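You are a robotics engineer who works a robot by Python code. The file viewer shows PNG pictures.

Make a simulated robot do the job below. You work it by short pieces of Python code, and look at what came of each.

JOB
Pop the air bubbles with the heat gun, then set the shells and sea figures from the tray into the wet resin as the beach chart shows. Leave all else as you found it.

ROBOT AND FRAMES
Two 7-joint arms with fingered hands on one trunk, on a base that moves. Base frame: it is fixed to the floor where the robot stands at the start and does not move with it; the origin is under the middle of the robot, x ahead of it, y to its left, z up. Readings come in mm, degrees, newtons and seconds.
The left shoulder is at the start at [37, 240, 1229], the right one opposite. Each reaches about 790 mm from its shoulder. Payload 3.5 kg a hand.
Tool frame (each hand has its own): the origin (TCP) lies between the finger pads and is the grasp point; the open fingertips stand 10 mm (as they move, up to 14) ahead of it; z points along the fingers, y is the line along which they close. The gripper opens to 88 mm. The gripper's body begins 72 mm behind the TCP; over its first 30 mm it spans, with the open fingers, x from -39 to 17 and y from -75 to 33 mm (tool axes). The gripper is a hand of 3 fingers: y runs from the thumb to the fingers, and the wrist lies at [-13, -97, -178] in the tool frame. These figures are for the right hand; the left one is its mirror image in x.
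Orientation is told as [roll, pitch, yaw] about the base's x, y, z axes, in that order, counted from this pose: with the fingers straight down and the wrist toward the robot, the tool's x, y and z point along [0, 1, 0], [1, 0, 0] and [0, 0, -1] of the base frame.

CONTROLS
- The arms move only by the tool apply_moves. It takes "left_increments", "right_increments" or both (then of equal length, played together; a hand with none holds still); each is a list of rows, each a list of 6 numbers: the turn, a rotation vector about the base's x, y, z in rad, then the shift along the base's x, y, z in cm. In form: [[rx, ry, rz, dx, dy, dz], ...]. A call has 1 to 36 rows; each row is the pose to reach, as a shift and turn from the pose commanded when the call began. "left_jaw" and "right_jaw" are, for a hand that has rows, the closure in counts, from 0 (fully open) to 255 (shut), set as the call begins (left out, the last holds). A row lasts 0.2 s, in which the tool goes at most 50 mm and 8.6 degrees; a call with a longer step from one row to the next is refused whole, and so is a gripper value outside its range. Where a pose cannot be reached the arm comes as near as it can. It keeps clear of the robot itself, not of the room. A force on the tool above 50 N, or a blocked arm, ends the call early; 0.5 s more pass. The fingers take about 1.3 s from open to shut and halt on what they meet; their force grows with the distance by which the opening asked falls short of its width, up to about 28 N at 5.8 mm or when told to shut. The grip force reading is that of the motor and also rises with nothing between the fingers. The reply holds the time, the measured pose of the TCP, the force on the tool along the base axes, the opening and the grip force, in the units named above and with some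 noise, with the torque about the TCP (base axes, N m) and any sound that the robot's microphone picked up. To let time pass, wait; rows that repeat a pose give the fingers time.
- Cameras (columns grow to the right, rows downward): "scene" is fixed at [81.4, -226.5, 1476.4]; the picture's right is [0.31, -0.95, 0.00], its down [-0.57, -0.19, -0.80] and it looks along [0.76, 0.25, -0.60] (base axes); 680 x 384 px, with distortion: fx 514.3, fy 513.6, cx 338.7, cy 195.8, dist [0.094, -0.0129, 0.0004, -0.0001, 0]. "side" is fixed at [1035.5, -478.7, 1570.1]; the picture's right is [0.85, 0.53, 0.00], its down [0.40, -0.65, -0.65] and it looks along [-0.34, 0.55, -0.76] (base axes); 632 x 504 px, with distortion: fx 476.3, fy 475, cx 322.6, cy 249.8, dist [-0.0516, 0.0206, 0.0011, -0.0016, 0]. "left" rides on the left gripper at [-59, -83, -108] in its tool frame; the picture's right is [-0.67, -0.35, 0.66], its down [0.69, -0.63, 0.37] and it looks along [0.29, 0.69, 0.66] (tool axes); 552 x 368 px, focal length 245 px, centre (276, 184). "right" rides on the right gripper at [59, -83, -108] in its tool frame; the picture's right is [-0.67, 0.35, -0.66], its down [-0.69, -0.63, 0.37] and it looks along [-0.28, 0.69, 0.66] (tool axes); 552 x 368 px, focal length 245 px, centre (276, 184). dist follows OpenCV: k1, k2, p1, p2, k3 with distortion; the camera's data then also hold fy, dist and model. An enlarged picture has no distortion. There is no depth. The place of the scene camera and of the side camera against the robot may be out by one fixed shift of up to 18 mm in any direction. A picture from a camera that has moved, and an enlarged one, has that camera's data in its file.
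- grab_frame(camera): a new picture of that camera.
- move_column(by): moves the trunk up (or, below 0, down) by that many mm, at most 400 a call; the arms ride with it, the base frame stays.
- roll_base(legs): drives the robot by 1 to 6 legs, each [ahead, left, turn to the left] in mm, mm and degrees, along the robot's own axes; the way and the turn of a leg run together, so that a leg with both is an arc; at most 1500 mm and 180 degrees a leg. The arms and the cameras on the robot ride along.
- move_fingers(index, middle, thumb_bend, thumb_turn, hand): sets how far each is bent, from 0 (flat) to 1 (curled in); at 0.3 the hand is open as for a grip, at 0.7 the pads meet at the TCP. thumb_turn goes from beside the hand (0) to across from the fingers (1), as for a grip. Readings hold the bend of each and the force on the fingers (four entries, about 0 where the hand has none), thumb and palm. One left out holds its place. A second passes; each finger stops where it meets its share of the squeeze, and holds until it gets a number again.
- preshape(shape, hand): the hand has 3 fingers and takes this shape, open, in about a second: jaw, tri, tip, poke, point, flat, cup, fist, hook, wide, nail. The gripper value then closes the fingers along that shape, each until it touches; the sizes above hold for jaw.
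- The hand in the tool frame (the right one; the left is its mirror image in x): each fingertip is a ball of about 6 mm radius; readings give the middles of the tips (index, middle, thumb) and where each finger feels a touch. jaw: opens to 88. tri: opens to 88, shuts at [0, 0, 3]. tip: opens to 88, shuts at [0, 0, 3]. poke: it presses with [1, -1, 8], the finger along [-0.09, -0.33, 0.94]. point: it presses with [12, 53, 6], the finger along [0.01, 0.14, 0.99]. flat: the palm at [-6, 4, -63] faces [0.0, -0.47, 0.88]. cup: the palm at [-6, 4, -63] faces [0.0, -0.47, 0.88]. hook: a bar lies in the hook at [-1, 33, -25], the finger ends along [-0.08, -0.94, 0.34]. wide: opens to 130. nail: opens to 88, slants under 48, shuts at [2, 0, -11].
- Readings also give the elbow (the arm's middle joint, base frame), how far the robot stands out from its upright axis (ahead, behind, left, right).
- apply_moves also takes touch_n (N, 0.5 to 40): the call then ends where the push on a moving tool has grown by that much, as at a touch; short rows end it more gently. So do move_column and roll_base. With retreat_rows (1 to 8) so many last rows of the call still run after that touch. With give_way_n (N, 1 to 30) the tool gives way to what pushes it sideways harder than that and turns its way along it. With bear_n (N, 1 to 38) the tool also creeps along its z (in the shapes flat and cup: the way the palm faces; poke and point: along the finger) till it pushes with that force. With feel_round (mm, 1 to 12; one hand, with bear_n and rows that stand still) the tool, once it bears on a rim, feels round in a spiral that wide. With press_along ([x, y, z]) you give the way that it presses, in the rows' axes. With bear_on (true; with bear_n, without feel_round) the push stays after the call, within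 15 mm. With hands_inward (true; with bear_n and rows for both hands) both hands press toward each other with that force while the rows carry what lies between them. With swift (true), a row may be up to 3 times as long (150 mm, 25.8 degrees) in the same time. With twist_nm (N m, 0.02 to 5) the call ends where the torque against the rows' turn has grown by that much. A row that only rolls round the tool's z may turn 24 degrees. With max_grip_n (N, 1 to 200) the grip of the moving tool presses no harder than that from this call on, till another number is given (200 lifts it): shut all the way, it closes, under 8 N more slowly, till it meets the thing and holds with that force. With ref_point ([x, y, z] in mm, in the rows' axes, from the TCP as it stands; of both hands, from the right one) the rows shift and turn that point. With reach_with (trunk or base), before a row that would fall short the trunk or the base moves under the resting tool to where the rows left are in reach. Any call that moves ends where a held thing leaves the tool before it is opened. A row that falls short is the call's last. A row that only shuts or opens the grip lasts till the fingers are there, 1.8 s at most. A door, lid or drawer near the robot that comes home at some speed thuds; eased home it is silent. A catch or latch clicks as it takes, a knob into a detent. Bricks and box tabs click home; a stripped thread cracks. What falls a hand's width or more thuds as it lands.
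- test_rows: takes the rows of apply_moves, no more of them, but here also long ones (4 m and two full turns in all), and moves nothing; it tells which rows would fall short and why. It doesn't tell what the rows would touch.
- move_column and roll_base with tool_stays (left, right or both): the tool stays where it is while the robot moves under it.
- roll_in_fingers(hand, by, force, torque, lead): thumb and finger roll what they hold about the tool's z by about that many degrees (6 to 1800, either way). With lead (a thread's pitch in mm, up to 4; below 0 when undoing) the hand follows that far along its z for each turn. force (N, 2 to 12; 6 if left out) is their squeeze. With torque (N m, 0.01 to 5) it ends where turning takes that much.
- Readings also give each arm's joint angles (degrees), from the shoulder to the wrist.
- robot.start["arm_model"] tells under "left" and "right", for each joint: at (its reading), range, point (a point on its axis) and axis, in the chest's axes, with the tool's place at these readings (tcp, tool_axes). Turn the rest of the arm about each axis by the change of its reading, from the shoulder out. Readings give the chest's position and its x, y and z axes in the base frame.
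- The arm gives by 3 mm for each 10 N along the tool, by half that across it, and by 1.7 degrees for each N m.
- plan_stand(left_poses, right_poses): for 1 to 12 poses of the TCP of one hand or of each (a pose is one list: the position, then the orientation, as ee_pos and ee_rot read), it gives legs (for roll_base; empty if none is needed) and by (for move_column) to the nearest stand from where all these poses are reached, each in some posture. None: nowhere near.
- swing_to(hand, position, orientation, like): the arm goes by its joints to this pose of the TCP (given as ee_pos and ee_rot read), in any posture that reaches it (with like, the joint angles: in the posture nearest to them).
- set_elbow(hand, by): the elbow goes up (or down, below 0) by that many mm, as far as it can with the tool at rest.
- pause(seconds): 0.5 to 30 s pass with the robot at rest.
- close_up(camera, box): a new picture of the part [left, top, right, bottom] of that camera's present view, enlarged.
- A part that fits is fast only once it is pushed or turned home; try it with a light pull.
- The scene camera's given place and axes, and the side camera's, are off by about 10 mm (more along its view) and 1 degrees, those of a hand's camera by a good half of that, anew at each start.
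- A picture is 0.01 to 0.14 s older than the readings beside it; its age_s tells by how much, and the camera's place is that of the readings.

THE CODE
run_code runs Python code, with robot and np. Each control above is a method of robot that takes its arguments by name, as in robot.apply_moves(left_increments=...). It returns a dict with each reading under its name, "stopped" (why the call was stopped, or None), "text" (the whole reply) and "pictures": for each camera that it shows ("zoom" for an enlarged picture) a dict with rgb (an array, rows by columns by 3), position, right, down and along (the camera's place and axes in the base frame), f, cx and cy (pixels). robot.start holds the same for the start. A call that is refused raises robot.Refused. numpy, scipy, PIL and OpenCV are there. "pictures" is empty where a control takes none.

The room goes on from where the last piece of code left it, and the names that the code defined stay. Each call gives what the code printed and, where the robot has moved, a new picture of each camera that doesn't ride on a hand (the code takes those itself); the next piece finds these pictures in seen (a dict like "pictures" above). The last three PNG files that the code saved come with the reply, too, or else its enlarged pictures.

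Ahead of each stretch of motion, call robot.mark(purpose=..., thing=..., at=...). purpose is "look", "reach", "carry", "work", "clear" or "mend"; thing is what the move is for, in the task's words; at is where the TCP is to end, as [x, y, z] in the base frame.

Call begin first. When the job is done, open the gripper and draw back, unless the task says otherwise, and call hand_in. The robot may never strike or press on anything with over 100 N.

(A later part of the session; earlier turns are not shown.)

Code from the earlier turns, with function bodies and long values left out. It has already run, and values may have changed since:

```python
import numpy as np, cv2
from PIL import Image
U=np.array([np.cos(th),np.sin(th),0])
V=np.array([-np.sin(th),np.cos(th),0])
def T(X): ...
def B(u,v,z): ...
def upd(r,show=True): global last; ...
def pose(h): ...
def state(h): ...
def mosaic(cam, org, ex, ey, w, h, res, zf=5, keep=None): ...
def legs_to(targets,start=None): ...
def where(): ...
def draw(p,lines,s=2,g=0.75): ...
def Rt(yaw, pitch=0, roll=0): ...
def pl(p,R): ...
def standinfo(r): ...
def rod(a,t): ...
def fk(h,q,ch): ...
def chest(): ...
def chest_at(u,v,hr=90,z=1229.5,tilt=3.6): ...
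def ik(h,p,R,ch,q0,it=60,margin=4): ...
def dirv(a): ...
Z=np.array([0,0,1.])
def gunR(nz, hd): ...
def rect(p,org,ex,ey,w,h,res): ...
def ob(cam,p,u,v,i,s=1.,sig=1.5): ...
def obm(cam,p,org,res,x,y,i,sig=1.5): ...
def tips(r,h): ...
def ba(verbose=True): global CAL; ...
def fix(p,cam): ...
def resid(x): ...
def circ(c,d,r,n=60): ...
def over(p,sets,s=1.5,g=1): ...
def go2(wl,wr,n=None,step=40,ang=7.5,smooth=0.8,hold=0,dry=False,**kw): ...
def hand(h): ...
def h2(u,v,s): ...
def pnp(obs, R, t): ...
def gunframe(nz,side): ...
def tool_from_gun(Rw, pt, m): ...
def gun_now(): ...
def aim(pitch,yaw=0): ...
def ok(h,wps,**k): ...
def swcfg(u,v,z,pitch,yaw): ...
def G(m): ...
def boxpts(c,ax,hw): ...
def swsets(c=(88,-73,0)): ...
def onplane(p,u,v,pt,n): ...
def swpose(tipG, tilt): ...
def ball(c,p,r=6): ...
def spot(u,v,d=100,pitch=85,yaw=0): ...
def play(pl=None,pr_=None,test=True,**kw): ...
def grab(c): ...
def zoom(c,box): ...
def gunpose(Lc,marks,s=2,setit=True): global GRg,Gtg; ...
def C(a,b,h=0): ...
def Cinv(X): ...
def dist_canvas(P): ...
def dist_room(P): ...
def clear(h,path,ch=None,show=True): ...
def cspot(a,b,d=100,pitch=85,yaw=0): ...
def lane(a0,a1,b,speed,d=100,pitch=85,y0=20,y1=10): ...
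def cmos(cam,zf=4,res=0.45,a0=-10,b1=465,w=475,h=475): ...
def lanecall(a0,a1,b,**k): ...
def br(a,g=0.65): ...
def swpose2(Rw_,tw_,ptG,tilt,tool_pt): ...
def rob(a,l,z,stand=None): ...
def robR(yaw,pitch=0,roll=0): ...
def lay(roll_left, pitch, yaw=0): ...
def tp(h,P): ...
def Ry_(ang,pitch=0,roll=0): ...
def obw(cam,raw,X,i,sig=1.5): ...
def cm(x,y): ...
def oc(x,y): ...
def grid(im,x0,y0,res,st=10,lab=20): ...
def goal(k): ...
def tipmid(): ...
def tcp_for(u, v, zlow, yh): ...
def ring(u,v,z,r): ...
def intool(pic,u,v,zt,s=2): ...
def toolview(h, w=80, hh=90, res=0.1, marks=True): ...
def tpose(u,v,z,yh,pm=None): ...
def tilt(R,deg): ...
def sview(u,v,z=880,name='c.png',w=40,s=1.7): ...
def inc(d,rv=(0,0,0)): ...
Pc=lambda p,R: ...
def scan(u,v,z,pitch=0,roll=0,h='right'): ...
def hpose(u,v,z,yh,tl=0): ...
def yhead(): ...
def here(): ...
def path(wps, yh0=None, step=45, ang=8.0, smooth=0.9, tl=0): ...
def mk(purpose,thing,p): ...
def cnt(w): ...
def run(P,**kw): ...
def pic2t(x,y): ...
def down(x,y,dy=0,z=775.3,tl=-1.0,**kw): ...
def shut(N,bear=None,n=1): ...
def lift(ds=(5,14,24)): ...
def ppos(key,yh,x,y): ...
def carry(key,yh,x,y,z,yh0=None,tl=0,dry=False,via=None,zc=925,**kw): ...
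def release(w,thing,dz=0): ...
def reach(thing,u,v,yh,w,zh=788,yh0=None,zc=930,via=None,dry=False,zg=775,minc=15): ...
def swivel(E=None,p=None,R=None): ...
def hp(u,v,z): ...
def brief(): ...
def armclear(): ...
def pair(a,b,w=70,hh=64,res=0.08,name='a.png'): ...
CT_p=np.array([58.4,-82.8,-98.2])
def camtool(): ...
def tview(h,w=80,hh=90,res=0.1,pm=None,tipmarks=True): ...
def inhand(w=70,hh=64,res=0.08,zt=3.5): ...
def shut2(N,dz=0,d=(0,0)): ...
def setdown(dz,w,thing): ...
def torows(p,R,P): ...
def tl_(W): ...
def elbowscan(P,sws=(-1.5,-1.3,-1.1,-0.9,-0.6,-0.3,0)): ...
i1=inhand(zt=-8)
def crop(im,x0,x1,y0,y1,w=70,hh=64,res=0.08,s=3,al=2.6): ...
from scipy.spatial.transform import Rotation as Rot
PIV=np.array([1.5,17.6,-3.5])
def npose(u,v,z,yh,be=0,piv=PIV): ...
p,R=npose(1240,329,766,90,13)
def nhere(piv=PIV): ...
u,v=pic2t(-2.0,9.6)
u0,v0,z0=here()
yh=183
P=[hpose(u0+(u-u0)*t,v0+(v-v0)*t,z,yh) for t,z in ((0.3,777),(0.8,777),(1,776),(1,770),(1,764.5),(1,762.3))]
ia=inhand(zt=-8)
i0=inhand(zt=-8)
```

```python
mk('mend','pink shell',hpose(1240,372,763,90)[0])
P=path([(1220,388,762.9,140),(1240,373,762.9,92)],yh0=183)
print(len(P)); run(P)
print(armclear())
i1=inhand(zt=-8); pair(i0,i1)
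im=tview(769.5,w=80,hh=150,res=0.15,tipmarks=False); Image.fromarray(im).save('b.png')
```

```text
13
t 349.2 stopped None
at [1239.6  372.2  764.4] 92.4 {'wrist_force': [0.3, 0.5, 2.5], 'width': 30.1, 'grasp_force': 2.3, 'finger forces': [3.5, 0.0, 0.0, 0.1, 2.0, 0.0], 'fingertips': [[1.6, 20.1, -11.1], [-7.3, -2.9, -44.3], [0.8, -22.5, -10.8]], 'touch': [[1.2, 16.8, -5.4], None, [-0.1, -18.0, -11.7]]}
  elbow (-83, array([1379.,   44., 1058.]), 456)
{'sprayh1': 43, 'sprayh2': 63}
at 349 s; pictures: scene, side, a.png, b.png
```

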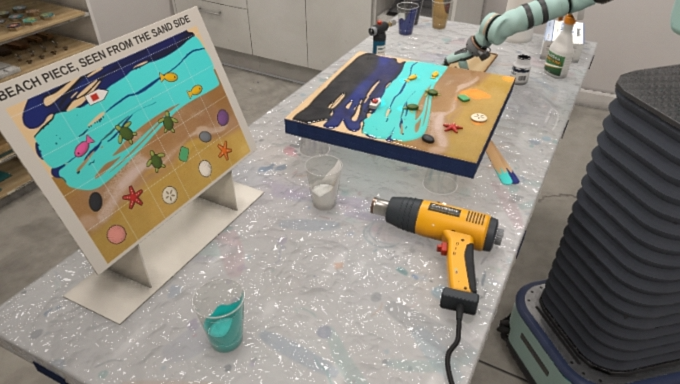

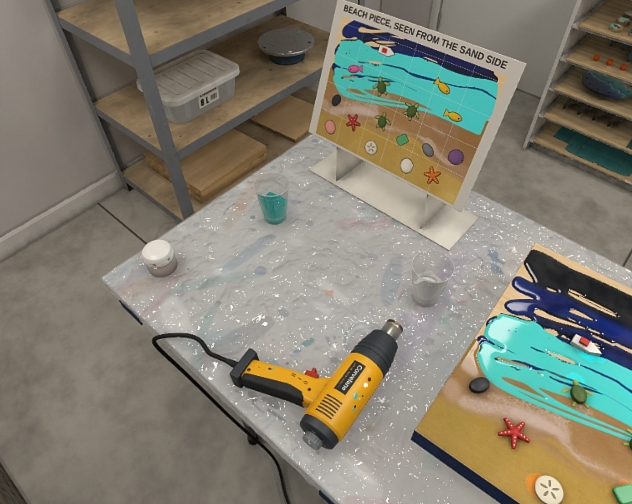

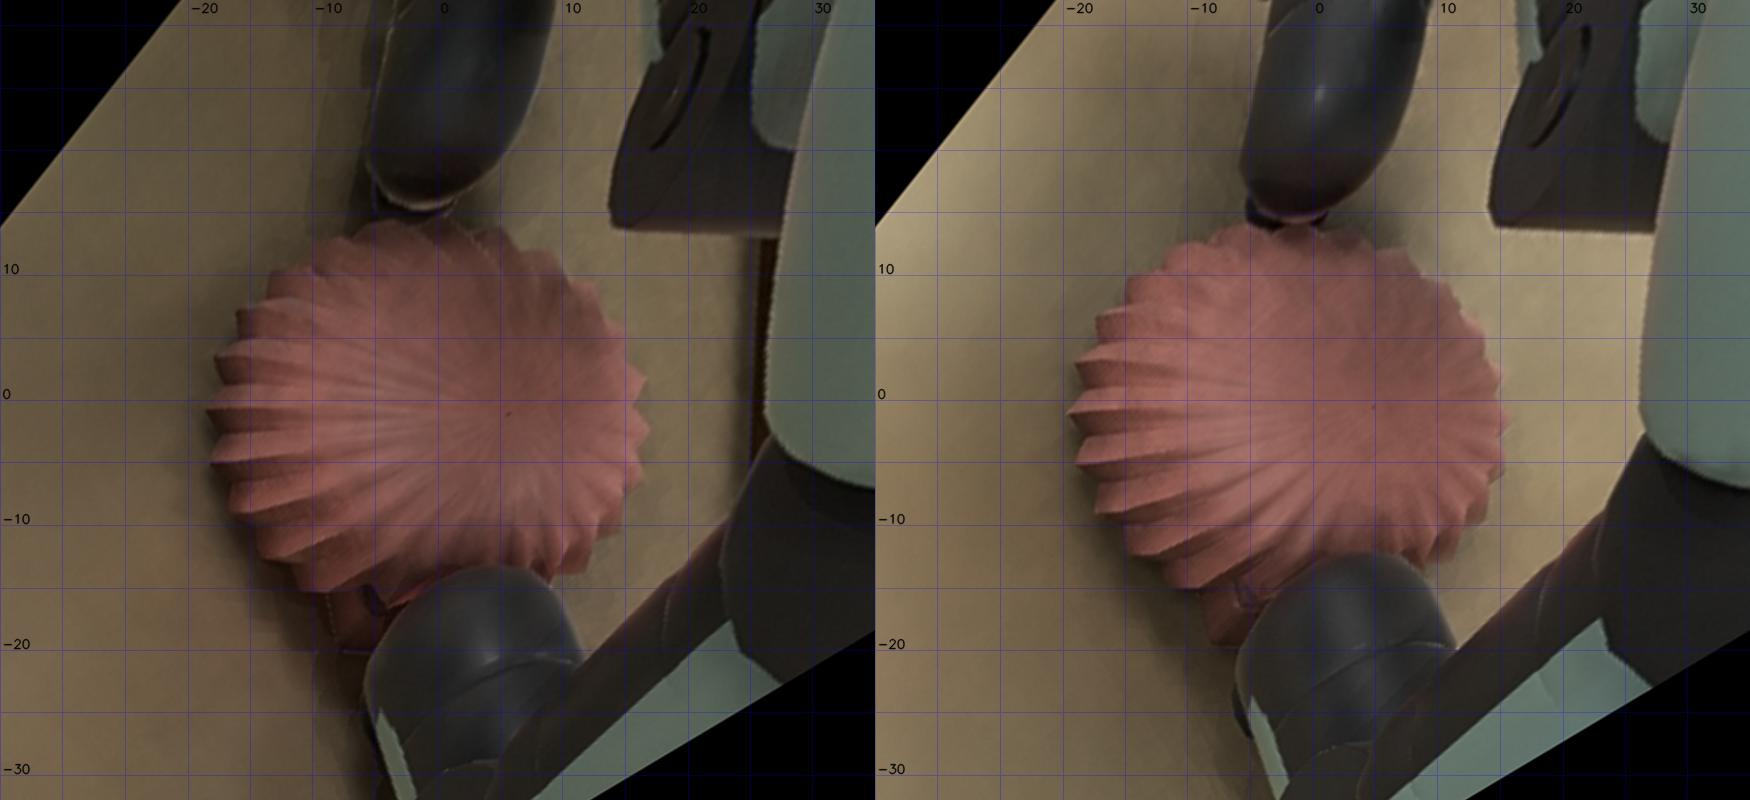

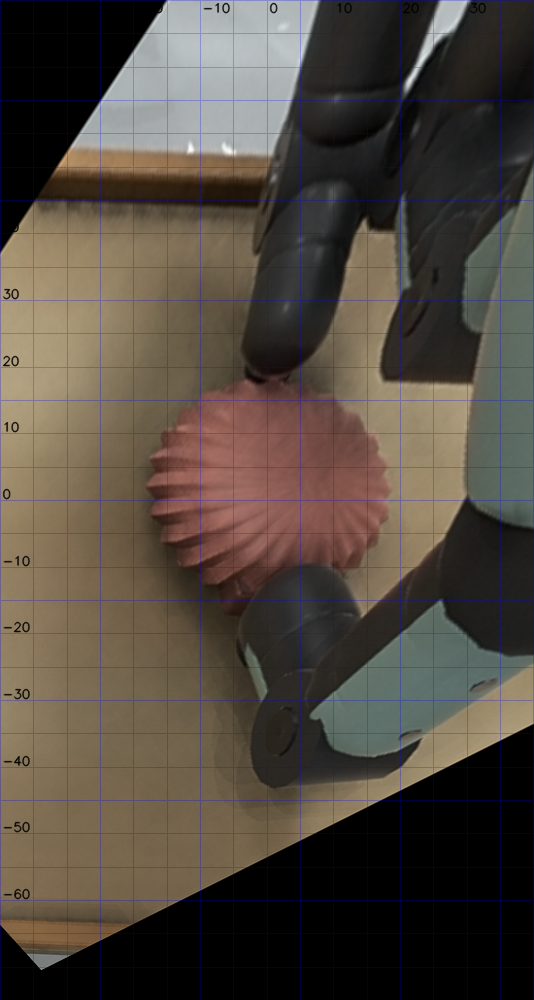

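```python
PIV=np.array([1.5,17.1,-2.0]); u0,v0,z0=nhere(PIV); print(u0,v0,z0)
P=[npose(u0,v0-d,z0-0.4,yh_,be,PIV) for d,be,yh_ in ((3,3,92),(12,8,91),(26,12,90),(42,14,90),(55,14,90),(61,14,90),(63,14,90))]
mk('mend','pink shell',P[-1][0]); run(P)
print(nhere(PIV),armclear())
def rimview(z=769.5,w=80,hh=80,res=0.1,c=None):
    zz=zoom('right',[170,150,360,340]); R=camtool()[1]; pr=np.array(zz['position'])-R@CT_p
    q=T(pr+R@PIV); q0=nhere(PIV); dz=q[2]-q0[2]
    org=B(q[0]-w/2,q[1]+20,z+dz)
    return grid(rect(zz,org,U,-V,w,hh,res),-w/2,20,res,st=5,lab=10)
i2=inhand(zt=-8); pair(i1,i2); Image.fromarray(rimview()).save('b.png')
```

```text
1239.2937873201383 391.7193600405515 766.4842594761453
t 350.9 stopped None
at [1238.4  310.2  767.2] 90.2 {'wrist_force': [0.0, 2.0, 3.0], 'width': 30.4, 'grasp_force': 2.4, 'finger forces': [4.5, 0.0, 0.0, 0.0, 2.0, 0.0], 'fingertips': [[1.6, 20.1, -11.1], [-7.3, -2.9, -44.3], [0.8, -22.5, -10.8]], 'touch': [[-2.4, 17.2, -6.3], None, [0.0, -18.1, -10.9]]}
  elbow (-90, array([1402.,   45., 1085.]), 430)
[1238.9  329.6  764.4] {'sprayh1': 49}
at 351 s; pictures: scene, side, a.png, b.png
```

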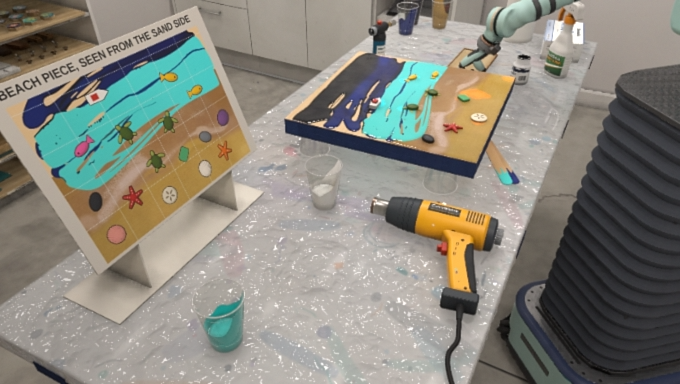

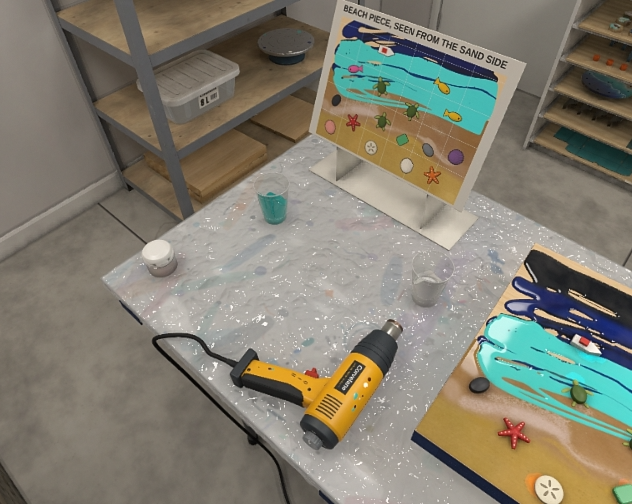

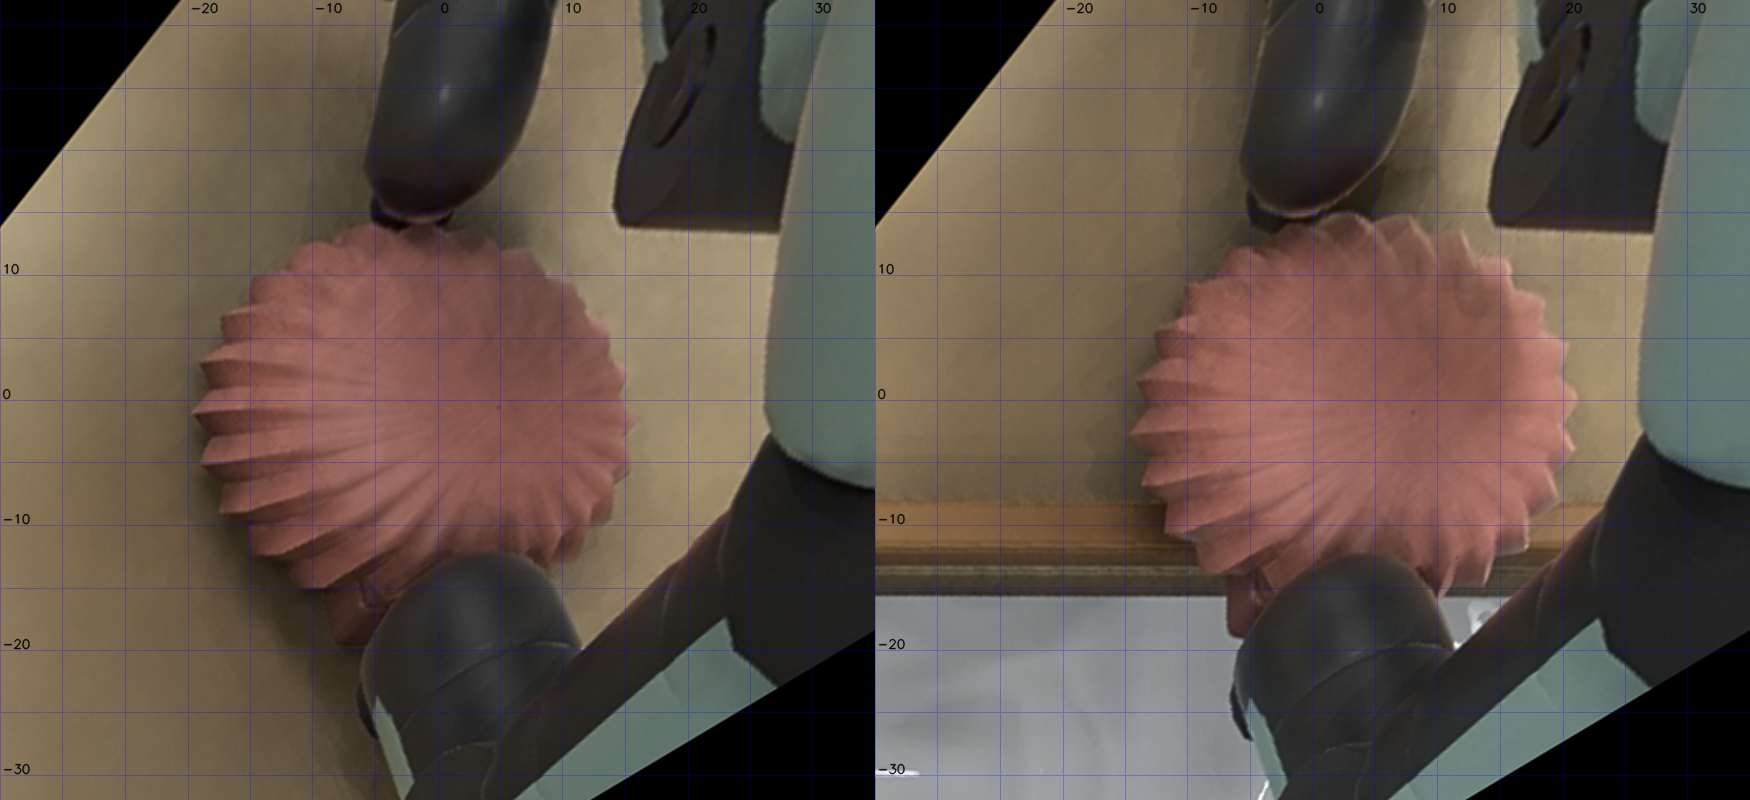

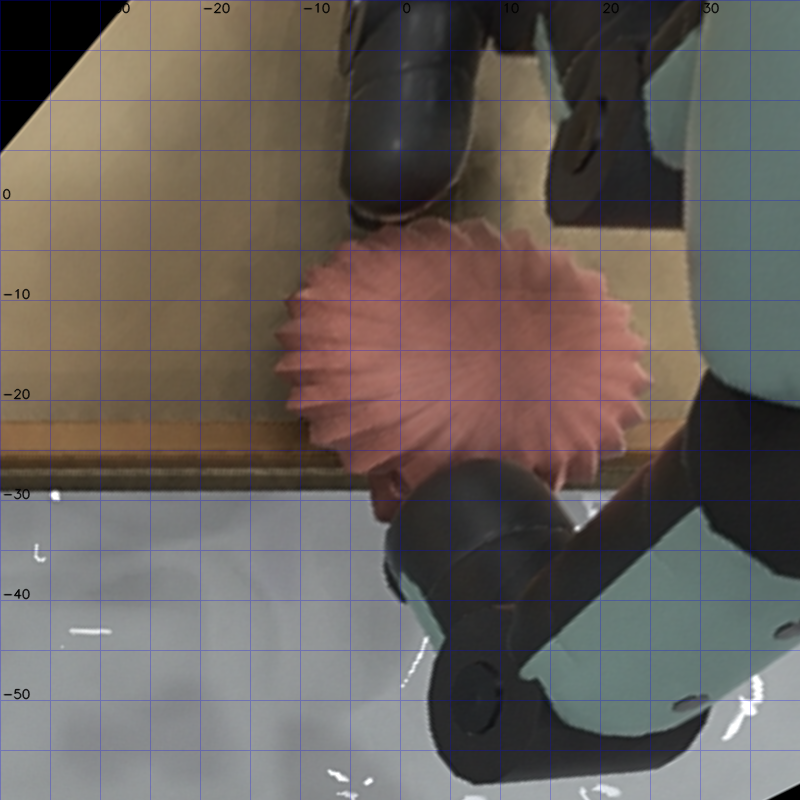

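```python
d=U*2.5-V*4.3+Z*0.6
mk('mend','pink shell',pose('right')[0]+d)
r=upd(robot.apply_moves(right_increments=[inc(d*0.5),inc(d)])); brief(); print(nhere(PIV))
i3=inhand(zt=-8); pair(i2,i3); Image.fromarray(rimview()).save('b.png')
```

```text
t 351.6 stopped None
at [1241.3  305.7  769. ] 90.1 {'wrist_force': [-0.4, 0.8, 2.2], 'width': 30.3, 'grasp_force': 2.3, 'finger forces': [3.1, 0.0, 0.1, 0.0, 1.8, 0.1], 'fingertips': [[1.6, 20.1, -11.1], [-7.3, -2.9, -44.3], [0.8, -22.5, -10.8]], 'touch': [[-2.5, 16.7, -6.9], None, [-0.4, -18.3, -11.6]]}
  elbow (-91, array([1402.,   42., 1090.]), 426)
[1241.8  325.1  766.2]
at 352 s; pictures: scene, side, a.png, b.png
```

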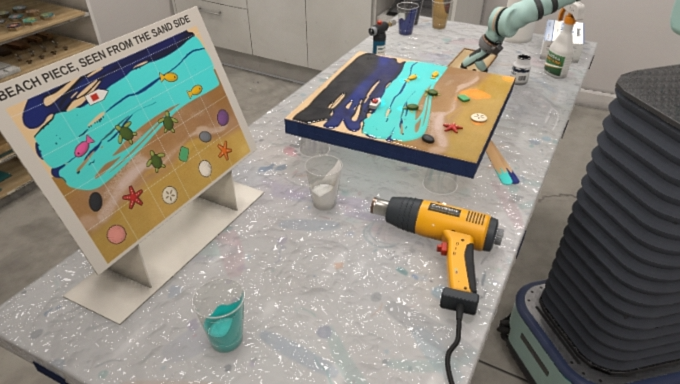

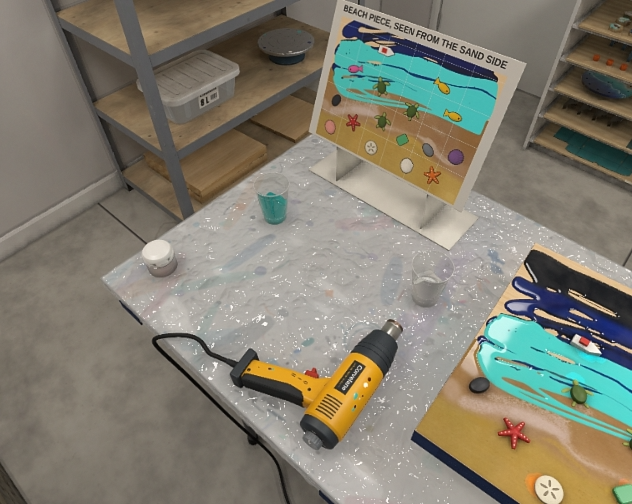

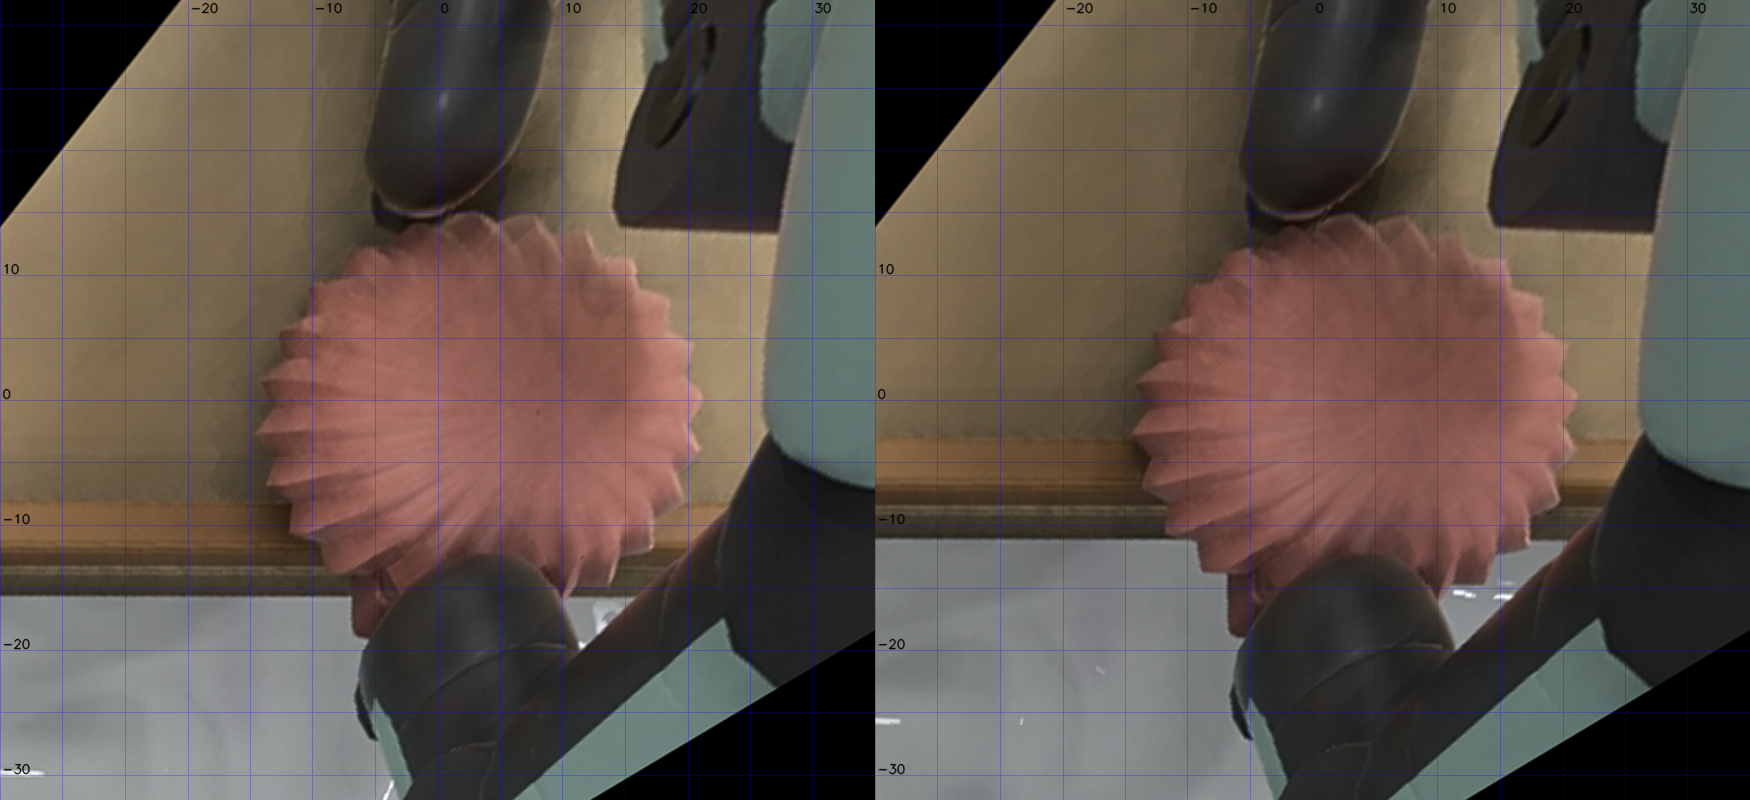

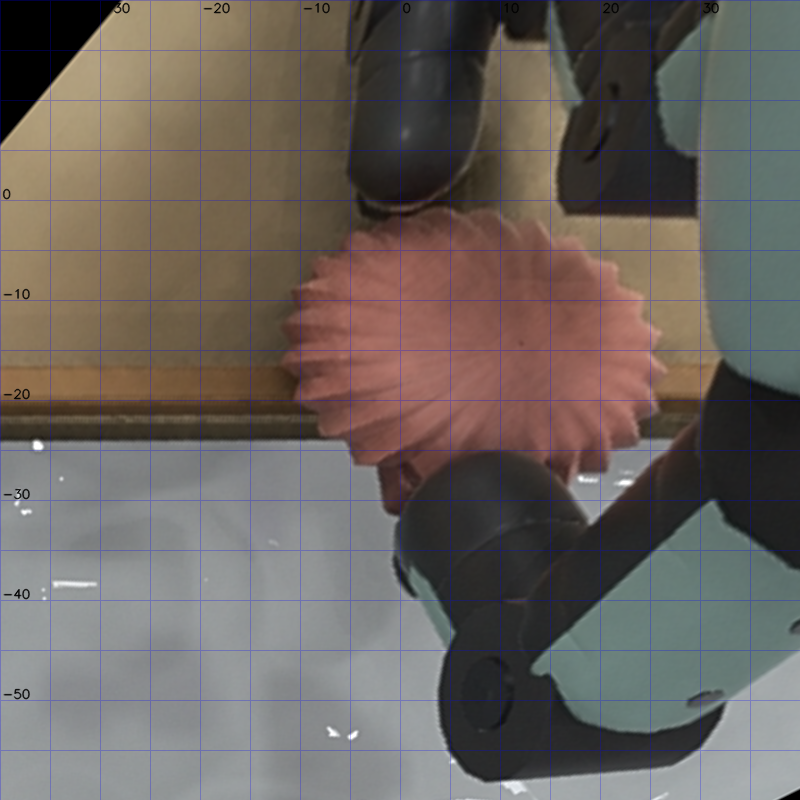

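```python
r=upd(robot.apply_moves(right_increments=[[0]*6],right_jaw=cnt(40))); brief(); print(nhere(PIV))
i4=inhand(zt=-8); pair(i3,i4); Image.fromarray(rimview()).save('b.png')
```

```text
t 353.5 stopped None
at [1240.7  306.   768.6] 90.2 {'wrist_force': [0.4, 0.0, 3.1], 'width': 40.7, 'grasp_force': 0.0, 'finger forces': [3.0, 0.0, 0.0, 0.0, 0.0, 0.0], 'fingertips': [[1.1, 26.1, -11.3], [-6.4, -3.1, -41.8], [1.0, -26.4, -10.5]], 'touch': [[3.2, 27.2, -5.6], None, None]}
  elbow (-90, array([1403.,   43., 1085.]), 427)
[1241.1  325.4  765.8]
at 354 s; pictures: scene, side, a.png, b.png
```

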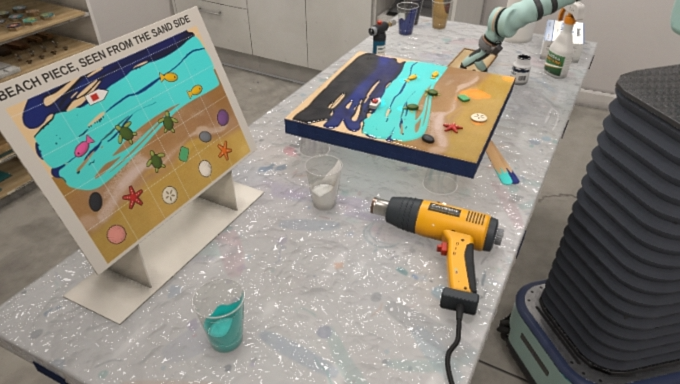

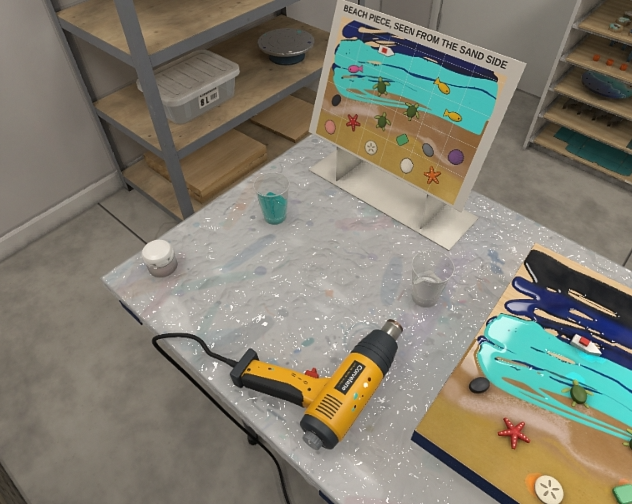

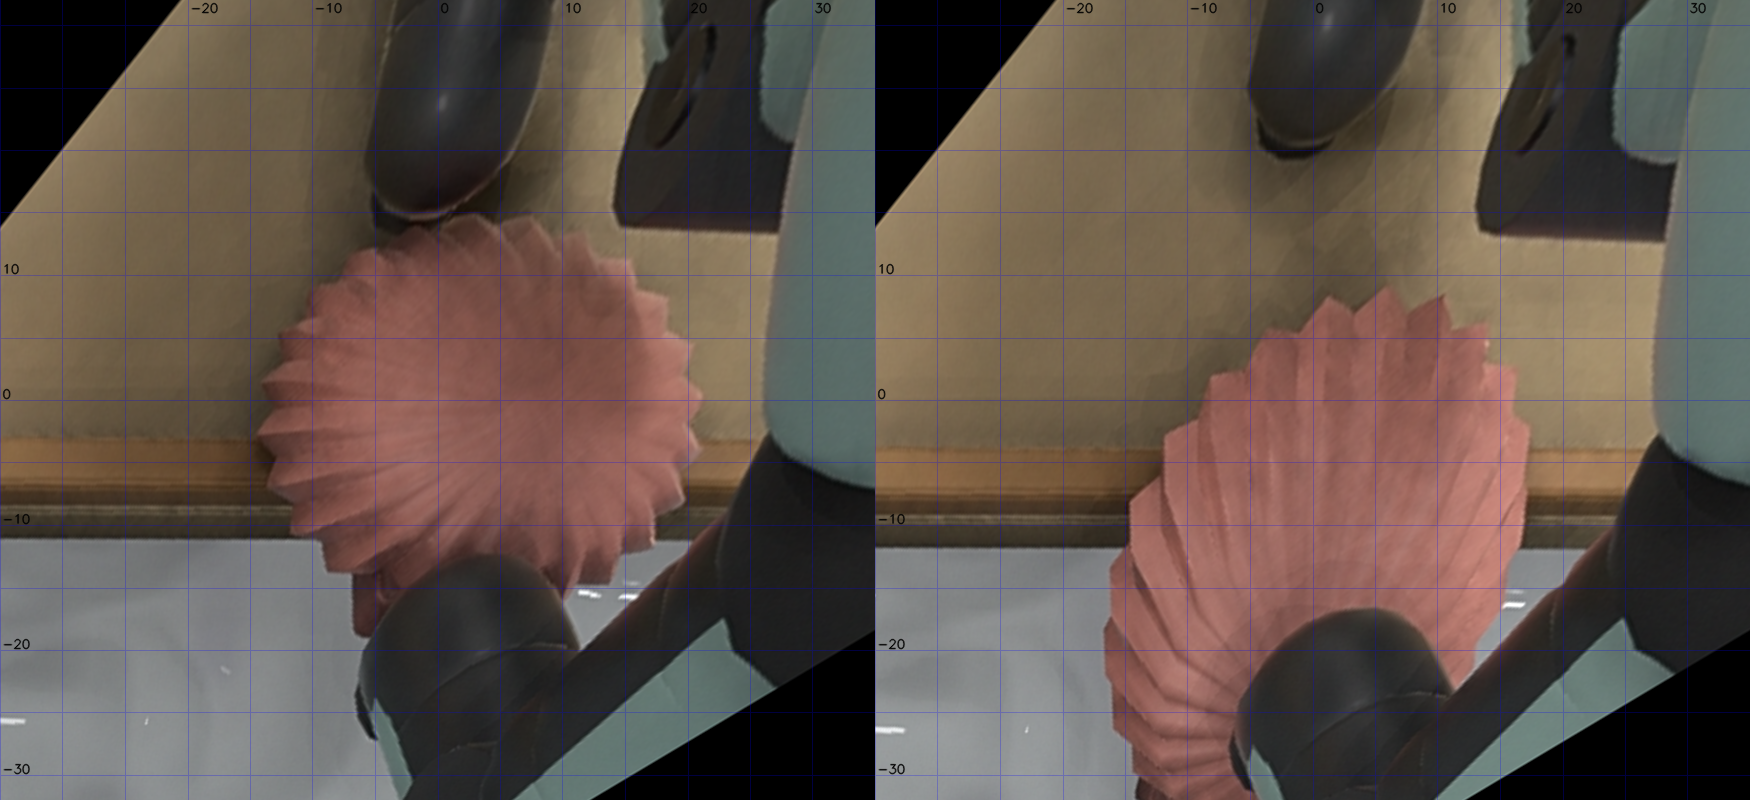

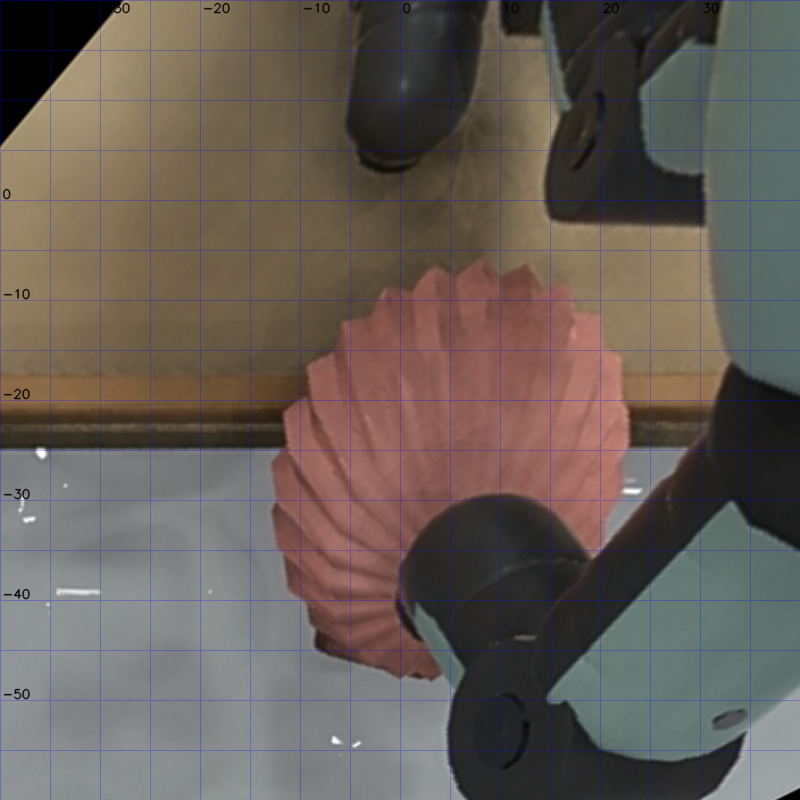

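```python
zz=zoom('right',[170,150,360,340]); R=camtool()[1]; pr=np.array(zz['position'])-R@CT_p
q=T(pr+R@PIV); q0=nhere(PIV); cam=T(np.array(zz['position']))-q+q0
print('piv',q0,'cam',cam,'tilt',np.degrees(np.arcsin(-R[2,1])),np.degrees(np.arcsin(-pose('right')[1][2,1])))
def unp(x,y,z,z0=769.5):
    p=np.array([q0[0]+x,q0[1]+y,z0]); return cam+(p-cam)*(z-cam[2])/(z0-cam[2])
for zr in (768.5,769.5,770.5):
    ro=unp(0,-21.0,zr); ri=unp(0,-17.3,zr)
    # table height: outer wall foot lies under the outer edge
    zs=np.arange(750,768,0.1); zt=zs[np.argmin([abs(unp(0,-24.6,z)[1]-ro[1]) for z in zs])]
    for zt in (zt,760.0):
        hr=unp(3.5,-48,zt); sl=(zr-zt)/(ro[1]-hr[1])
        def onb(x,y):
            zs=np.arange(755,785,0.02); e=[abs(unp(x,y,z)[2]-(zr+sl*(unp(x,y,z)[1]-ro[1]))) for z in zs]; return unp(x,y,zs[np.argmin(e)])
        hl=onb(-8.5,-44.7); ft=onb(8.3,-6.0); L=onb(-12.9,-26.3); Rr=onb(22.8,-22.5)
        print(zr,round(zt,1),'rim',ro[1].round(1),ri[1].round(1),'tilt',np.degrees(np.arctan(sl)).round(1),'hinge',((hl+hr)/2).round(1),'fan',ft.round(1),'len',np.linalg.norm(ft-(hl+hr)/2).round(1),'sides',L.round(1),Rr.round(1))
sview(1243,300,770,w=22)
```

```text
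piv [1241.1  325.4  765.8] cam [1183.7  251.5  882.9] tilt 13.933438044133894 13.900000000000002
768.5 760.1 rim 304.9 308.6 tilt 18.4 hinge [1242.9  281.2  760.6] fan [1247.6  317.5  772.7] len 38.5 sides [1229.2  300.2  766.9] [1264.9  303.6  768.1]
768.5 760.0 rim 304.9 308.6 tilt 18.6 hinge [1243.   281.2  760.5] fan [1247.5  317.5  772.7] len 38.5 sides [1229.2  300.2  766.9] [1264.9  303.6  768.1]
769.5 761.2 rim 304.4 308.1 tilt 18.3 hinge [1242.4  280.9  761.7] fan [1247.   316.9  773.6] len 38.2 sides [1228.8  299.7  768. ] [1264.2  303.1  769.1]
769.5 760.0 rim 304.4 308.1 tilt 20.9 hinge [1242.9  281.2  760.6] fan [1246.7  316.6  774.2] len 38.1 sides [1228.9  299.8  767.8] [1264.3  303.1  769. ]
770.5 762.3 rim 303.9 307.6 tilt 18.2 hinge [1241.9  280.7  762.8] fan [1246.5  316.4  774.6] len 37.9 sides [1228.4  299.3  769. ] [1263.5  302.6  770.1]
770.5 760.0 rim 303.9 307.6 tilt 23.3 hinge [1242.9  281.2  760.7] fan [1245.9  315.8  775.6] len 37.8 sides [1228.6  299.5  768.6] [1263.6  302.7  770. ]
at 354 s; pictures: c.png
```

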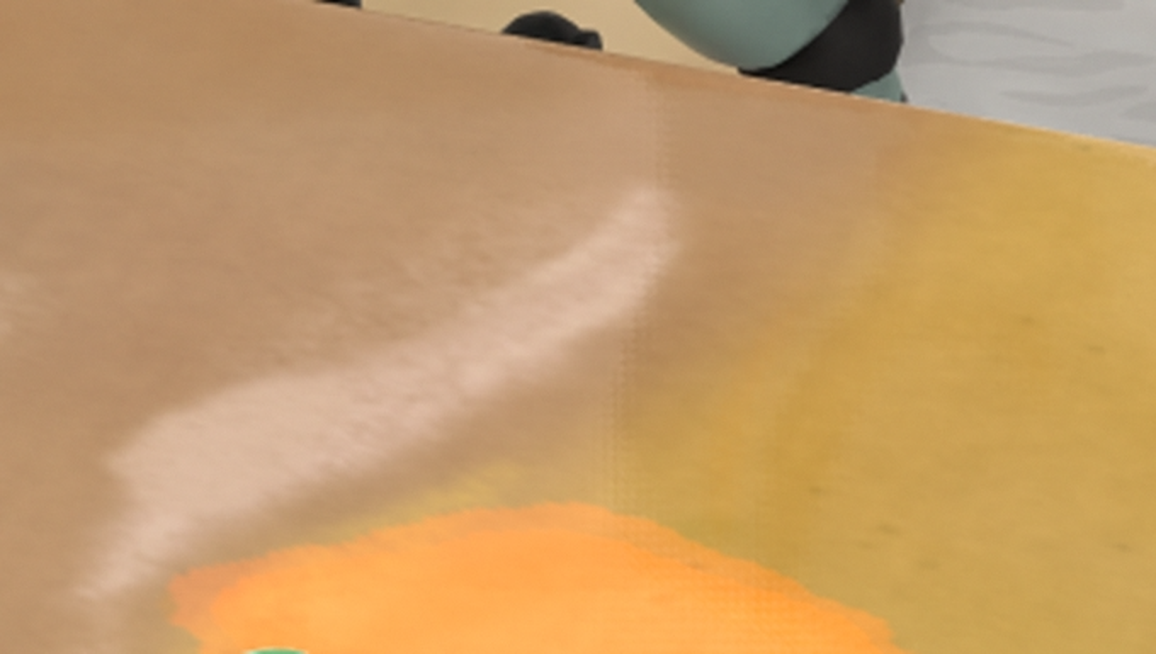

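```python
p0,R0=pose('right'); p1,R1=hpose(1244.8,293.3,770.7,79)
from scipy.spatial.transform import Slerp
sl=Slerp([0,1],Rot.from_matrix([R0,R1]))
P=[(p0+(p1-p0)*t+Z*dz,sl(t).as_matrix()) for t,dz in ((0.1,3),(0.5,4),(0.9,2),(1,0))]
mk('mend','pink shell',p1); run(P)
print(armclear())
Image.fromarray(tview(773.5,w=60,hh=80,res=0.08,tipmarks=True)).save('a.png')
```

```text
t 354.8 stopped None
at [1245.4  292.5  770.2] 79.1 {'wrist_force': [-0.9, -0.1, -0.5], 'width': 39.8, 'grasp_force': 0.0, 'finger forces': [0.1, 0.1, 0.0, 0.1, 0.0, 0.1], 'fingertips': [[0.3, 26.4, -9.8], [-7.3, -3.2, -40.2], [1.0, -26.4, -10.5]], 'touch': [[3.2, 27.2, -5.6], None, None]}
  elbow (-81, array([1396.,  -20., 1050.]), 391)
{'sprayh1': 49}
at 355 s; pictures: scene, side, a.png
```

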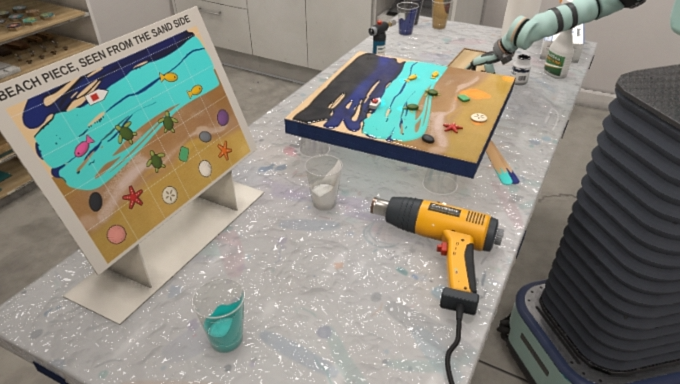

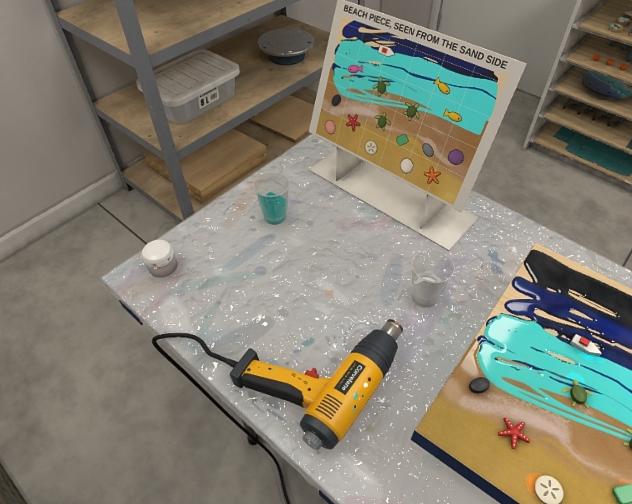

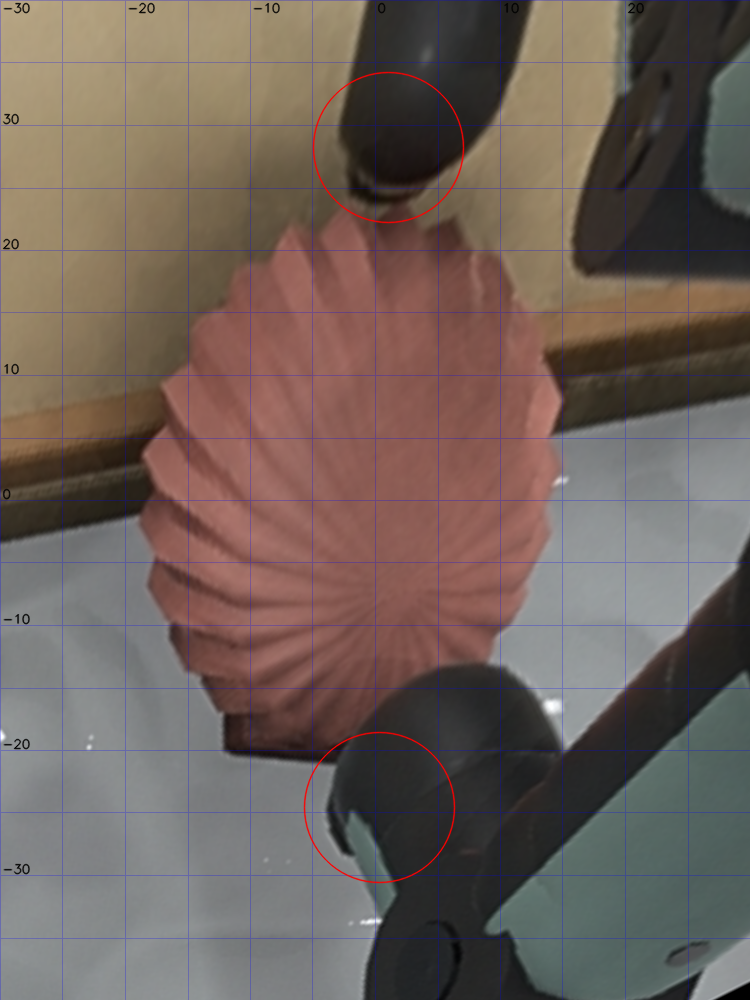

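```python
R=pose('right')[1]; ey=R[:,1]
rows=[inc(ey*a-Z*b) for a,b in ((1.0,0.7),(1.0,2.6),(0.3,4.3),(0.0,6.2))]
mk('mend','pink shell',pose('right')[0]-Z*6.2)
r=upd(robot.apply_moves(right_increments=rows)); brief()
Image.fromarray(tview(769.5,w=60,hh=80,res=0.08,tipmarks=True)).save('a.png')
```

```text
t 356.0 stopped None
at [1245.2  292.2  764.4] 79.1 {'wrist_force': [-0.2, 0.0, -0.1], 'width': 39.8, 'grasp_force': 0.0, 'finger forces': [0.1, 0.0, 0.0, 0.0, 0.1, 0.0], 'fingertips': [[0.3, 26.4, -9.8], [-7.3, -3.2, -40.2], [1.0, -26.4, -10.5]], 'touch': [[3.2, 27.2, -5.6], None, None]}
  elbow (-81, array([1395.,  -21., 1046.]), 395)
at 356 s; pictures: scene, side, a.png
```

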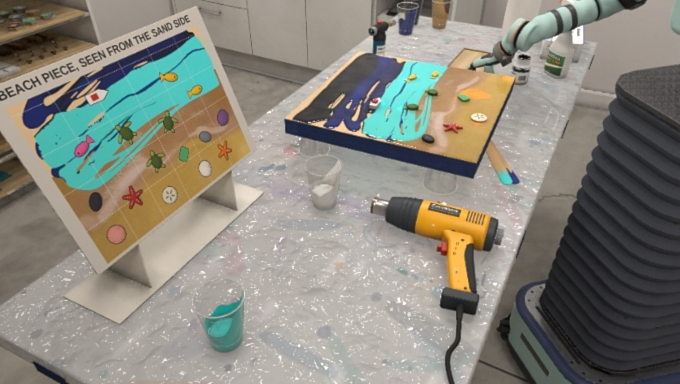

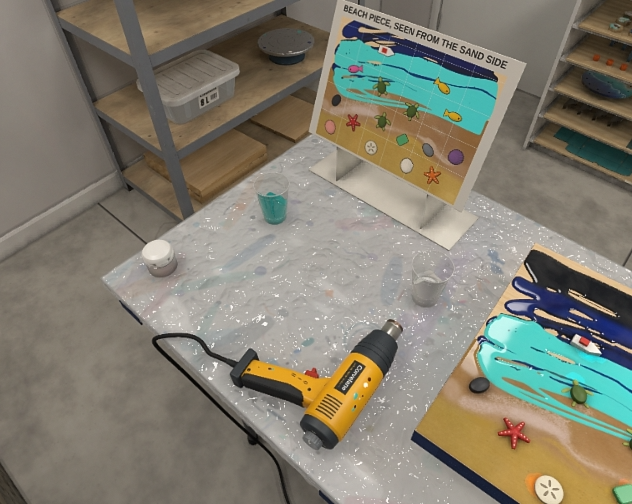

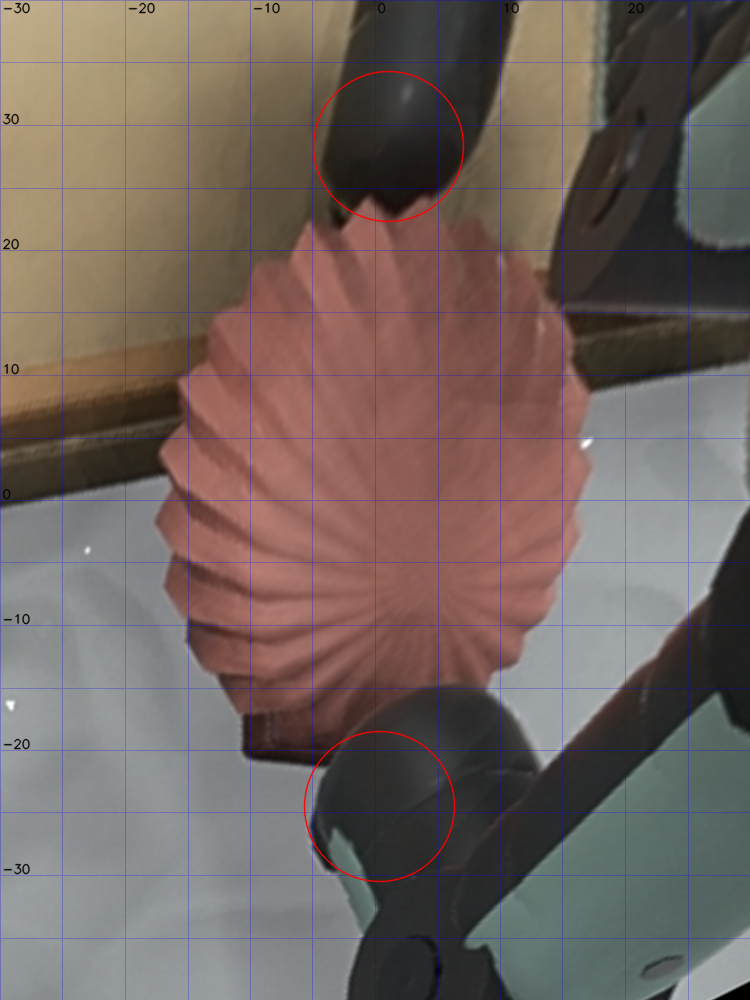

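```python
p0,R0=pose('right'); ci=np.array([0.5,26.3,-10.5]); c0=p0+R0@ci; c1=c0-R0[:,1]*1.2+Z*0.7
P=[]
for t in (0.4,1.0):
    R=Rot.from_rotvec(R0[:,0]*np.radians(-6.0*t)).as_matrix()@R0; P.append((c1-R@ci,R))
print('thumb z',(P[-1][0]+P[-1][1]@np.array([1,-26.4,-11]))[2],'index z',c1[2]); clear('right',P)
mk('reach','pink shell',P[-1][0]); run(P)
ia=inhand(zt=-8)
shut(4,n=2)
i0=inhand(zt=-8); pair(ia,i0); print(armclear())
```

```text
thumb z 770.7335472948457 index z 775.4692900364587
right {'wrist': (67, 'navy', 1), 'flange': (39, 'navy', 1), 'cam': (33, 'canvas', 1), 'knuckles': (43, 'table', 1), 'forearm(low elbow)': (51, 'canvas', 1), 'elbow(low)': (119, 'sprayh1', 0)}
t 356.9 stopped None
at [1245.5  291.2  760.9] 79.2 {'wrist_force': [0.5, 0.4, 0.1], 'width': 39.8, 'grasp_force': 0.0, 'finger forces': [0.0, 0.0, 0.0, 0.0, 0.0, 0.1], 'fingertips': [[0.3, 26.4, -9.8], [-7.3, -3.2, -40.2], [1.0, -26.4, -10.5]], 'touch': [[3.2, 27.2, -5.6], None, None]}
  elbow (-78, array([1388.,  -42., 1034.]), 393)
t 358.0 stopped None
at [1244.8  293.3  762.8] 79.2 {'wrist_force': [0.2, 0.3, 1.7], 'width': 35.4, 'grasp_force': 4.5, 'finger forces': [3.7, 0.0, 0.1, 0.1, 4.0, 0.0], 'fingertips': [[0.5, 23.5, -9.4], [-7.2, -2.6, -44.8], [-0.1, -23.9, -11.9]], 'touch': [[0.6, 18.7, -10.0], None, [1.1, -19.4, -7.1]]}
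  elbow (-77, array([1388.,  -42., 1034.]), 395)
{'sprayh1': 60}
at 358 s; pictures: scene, side, a.png
```

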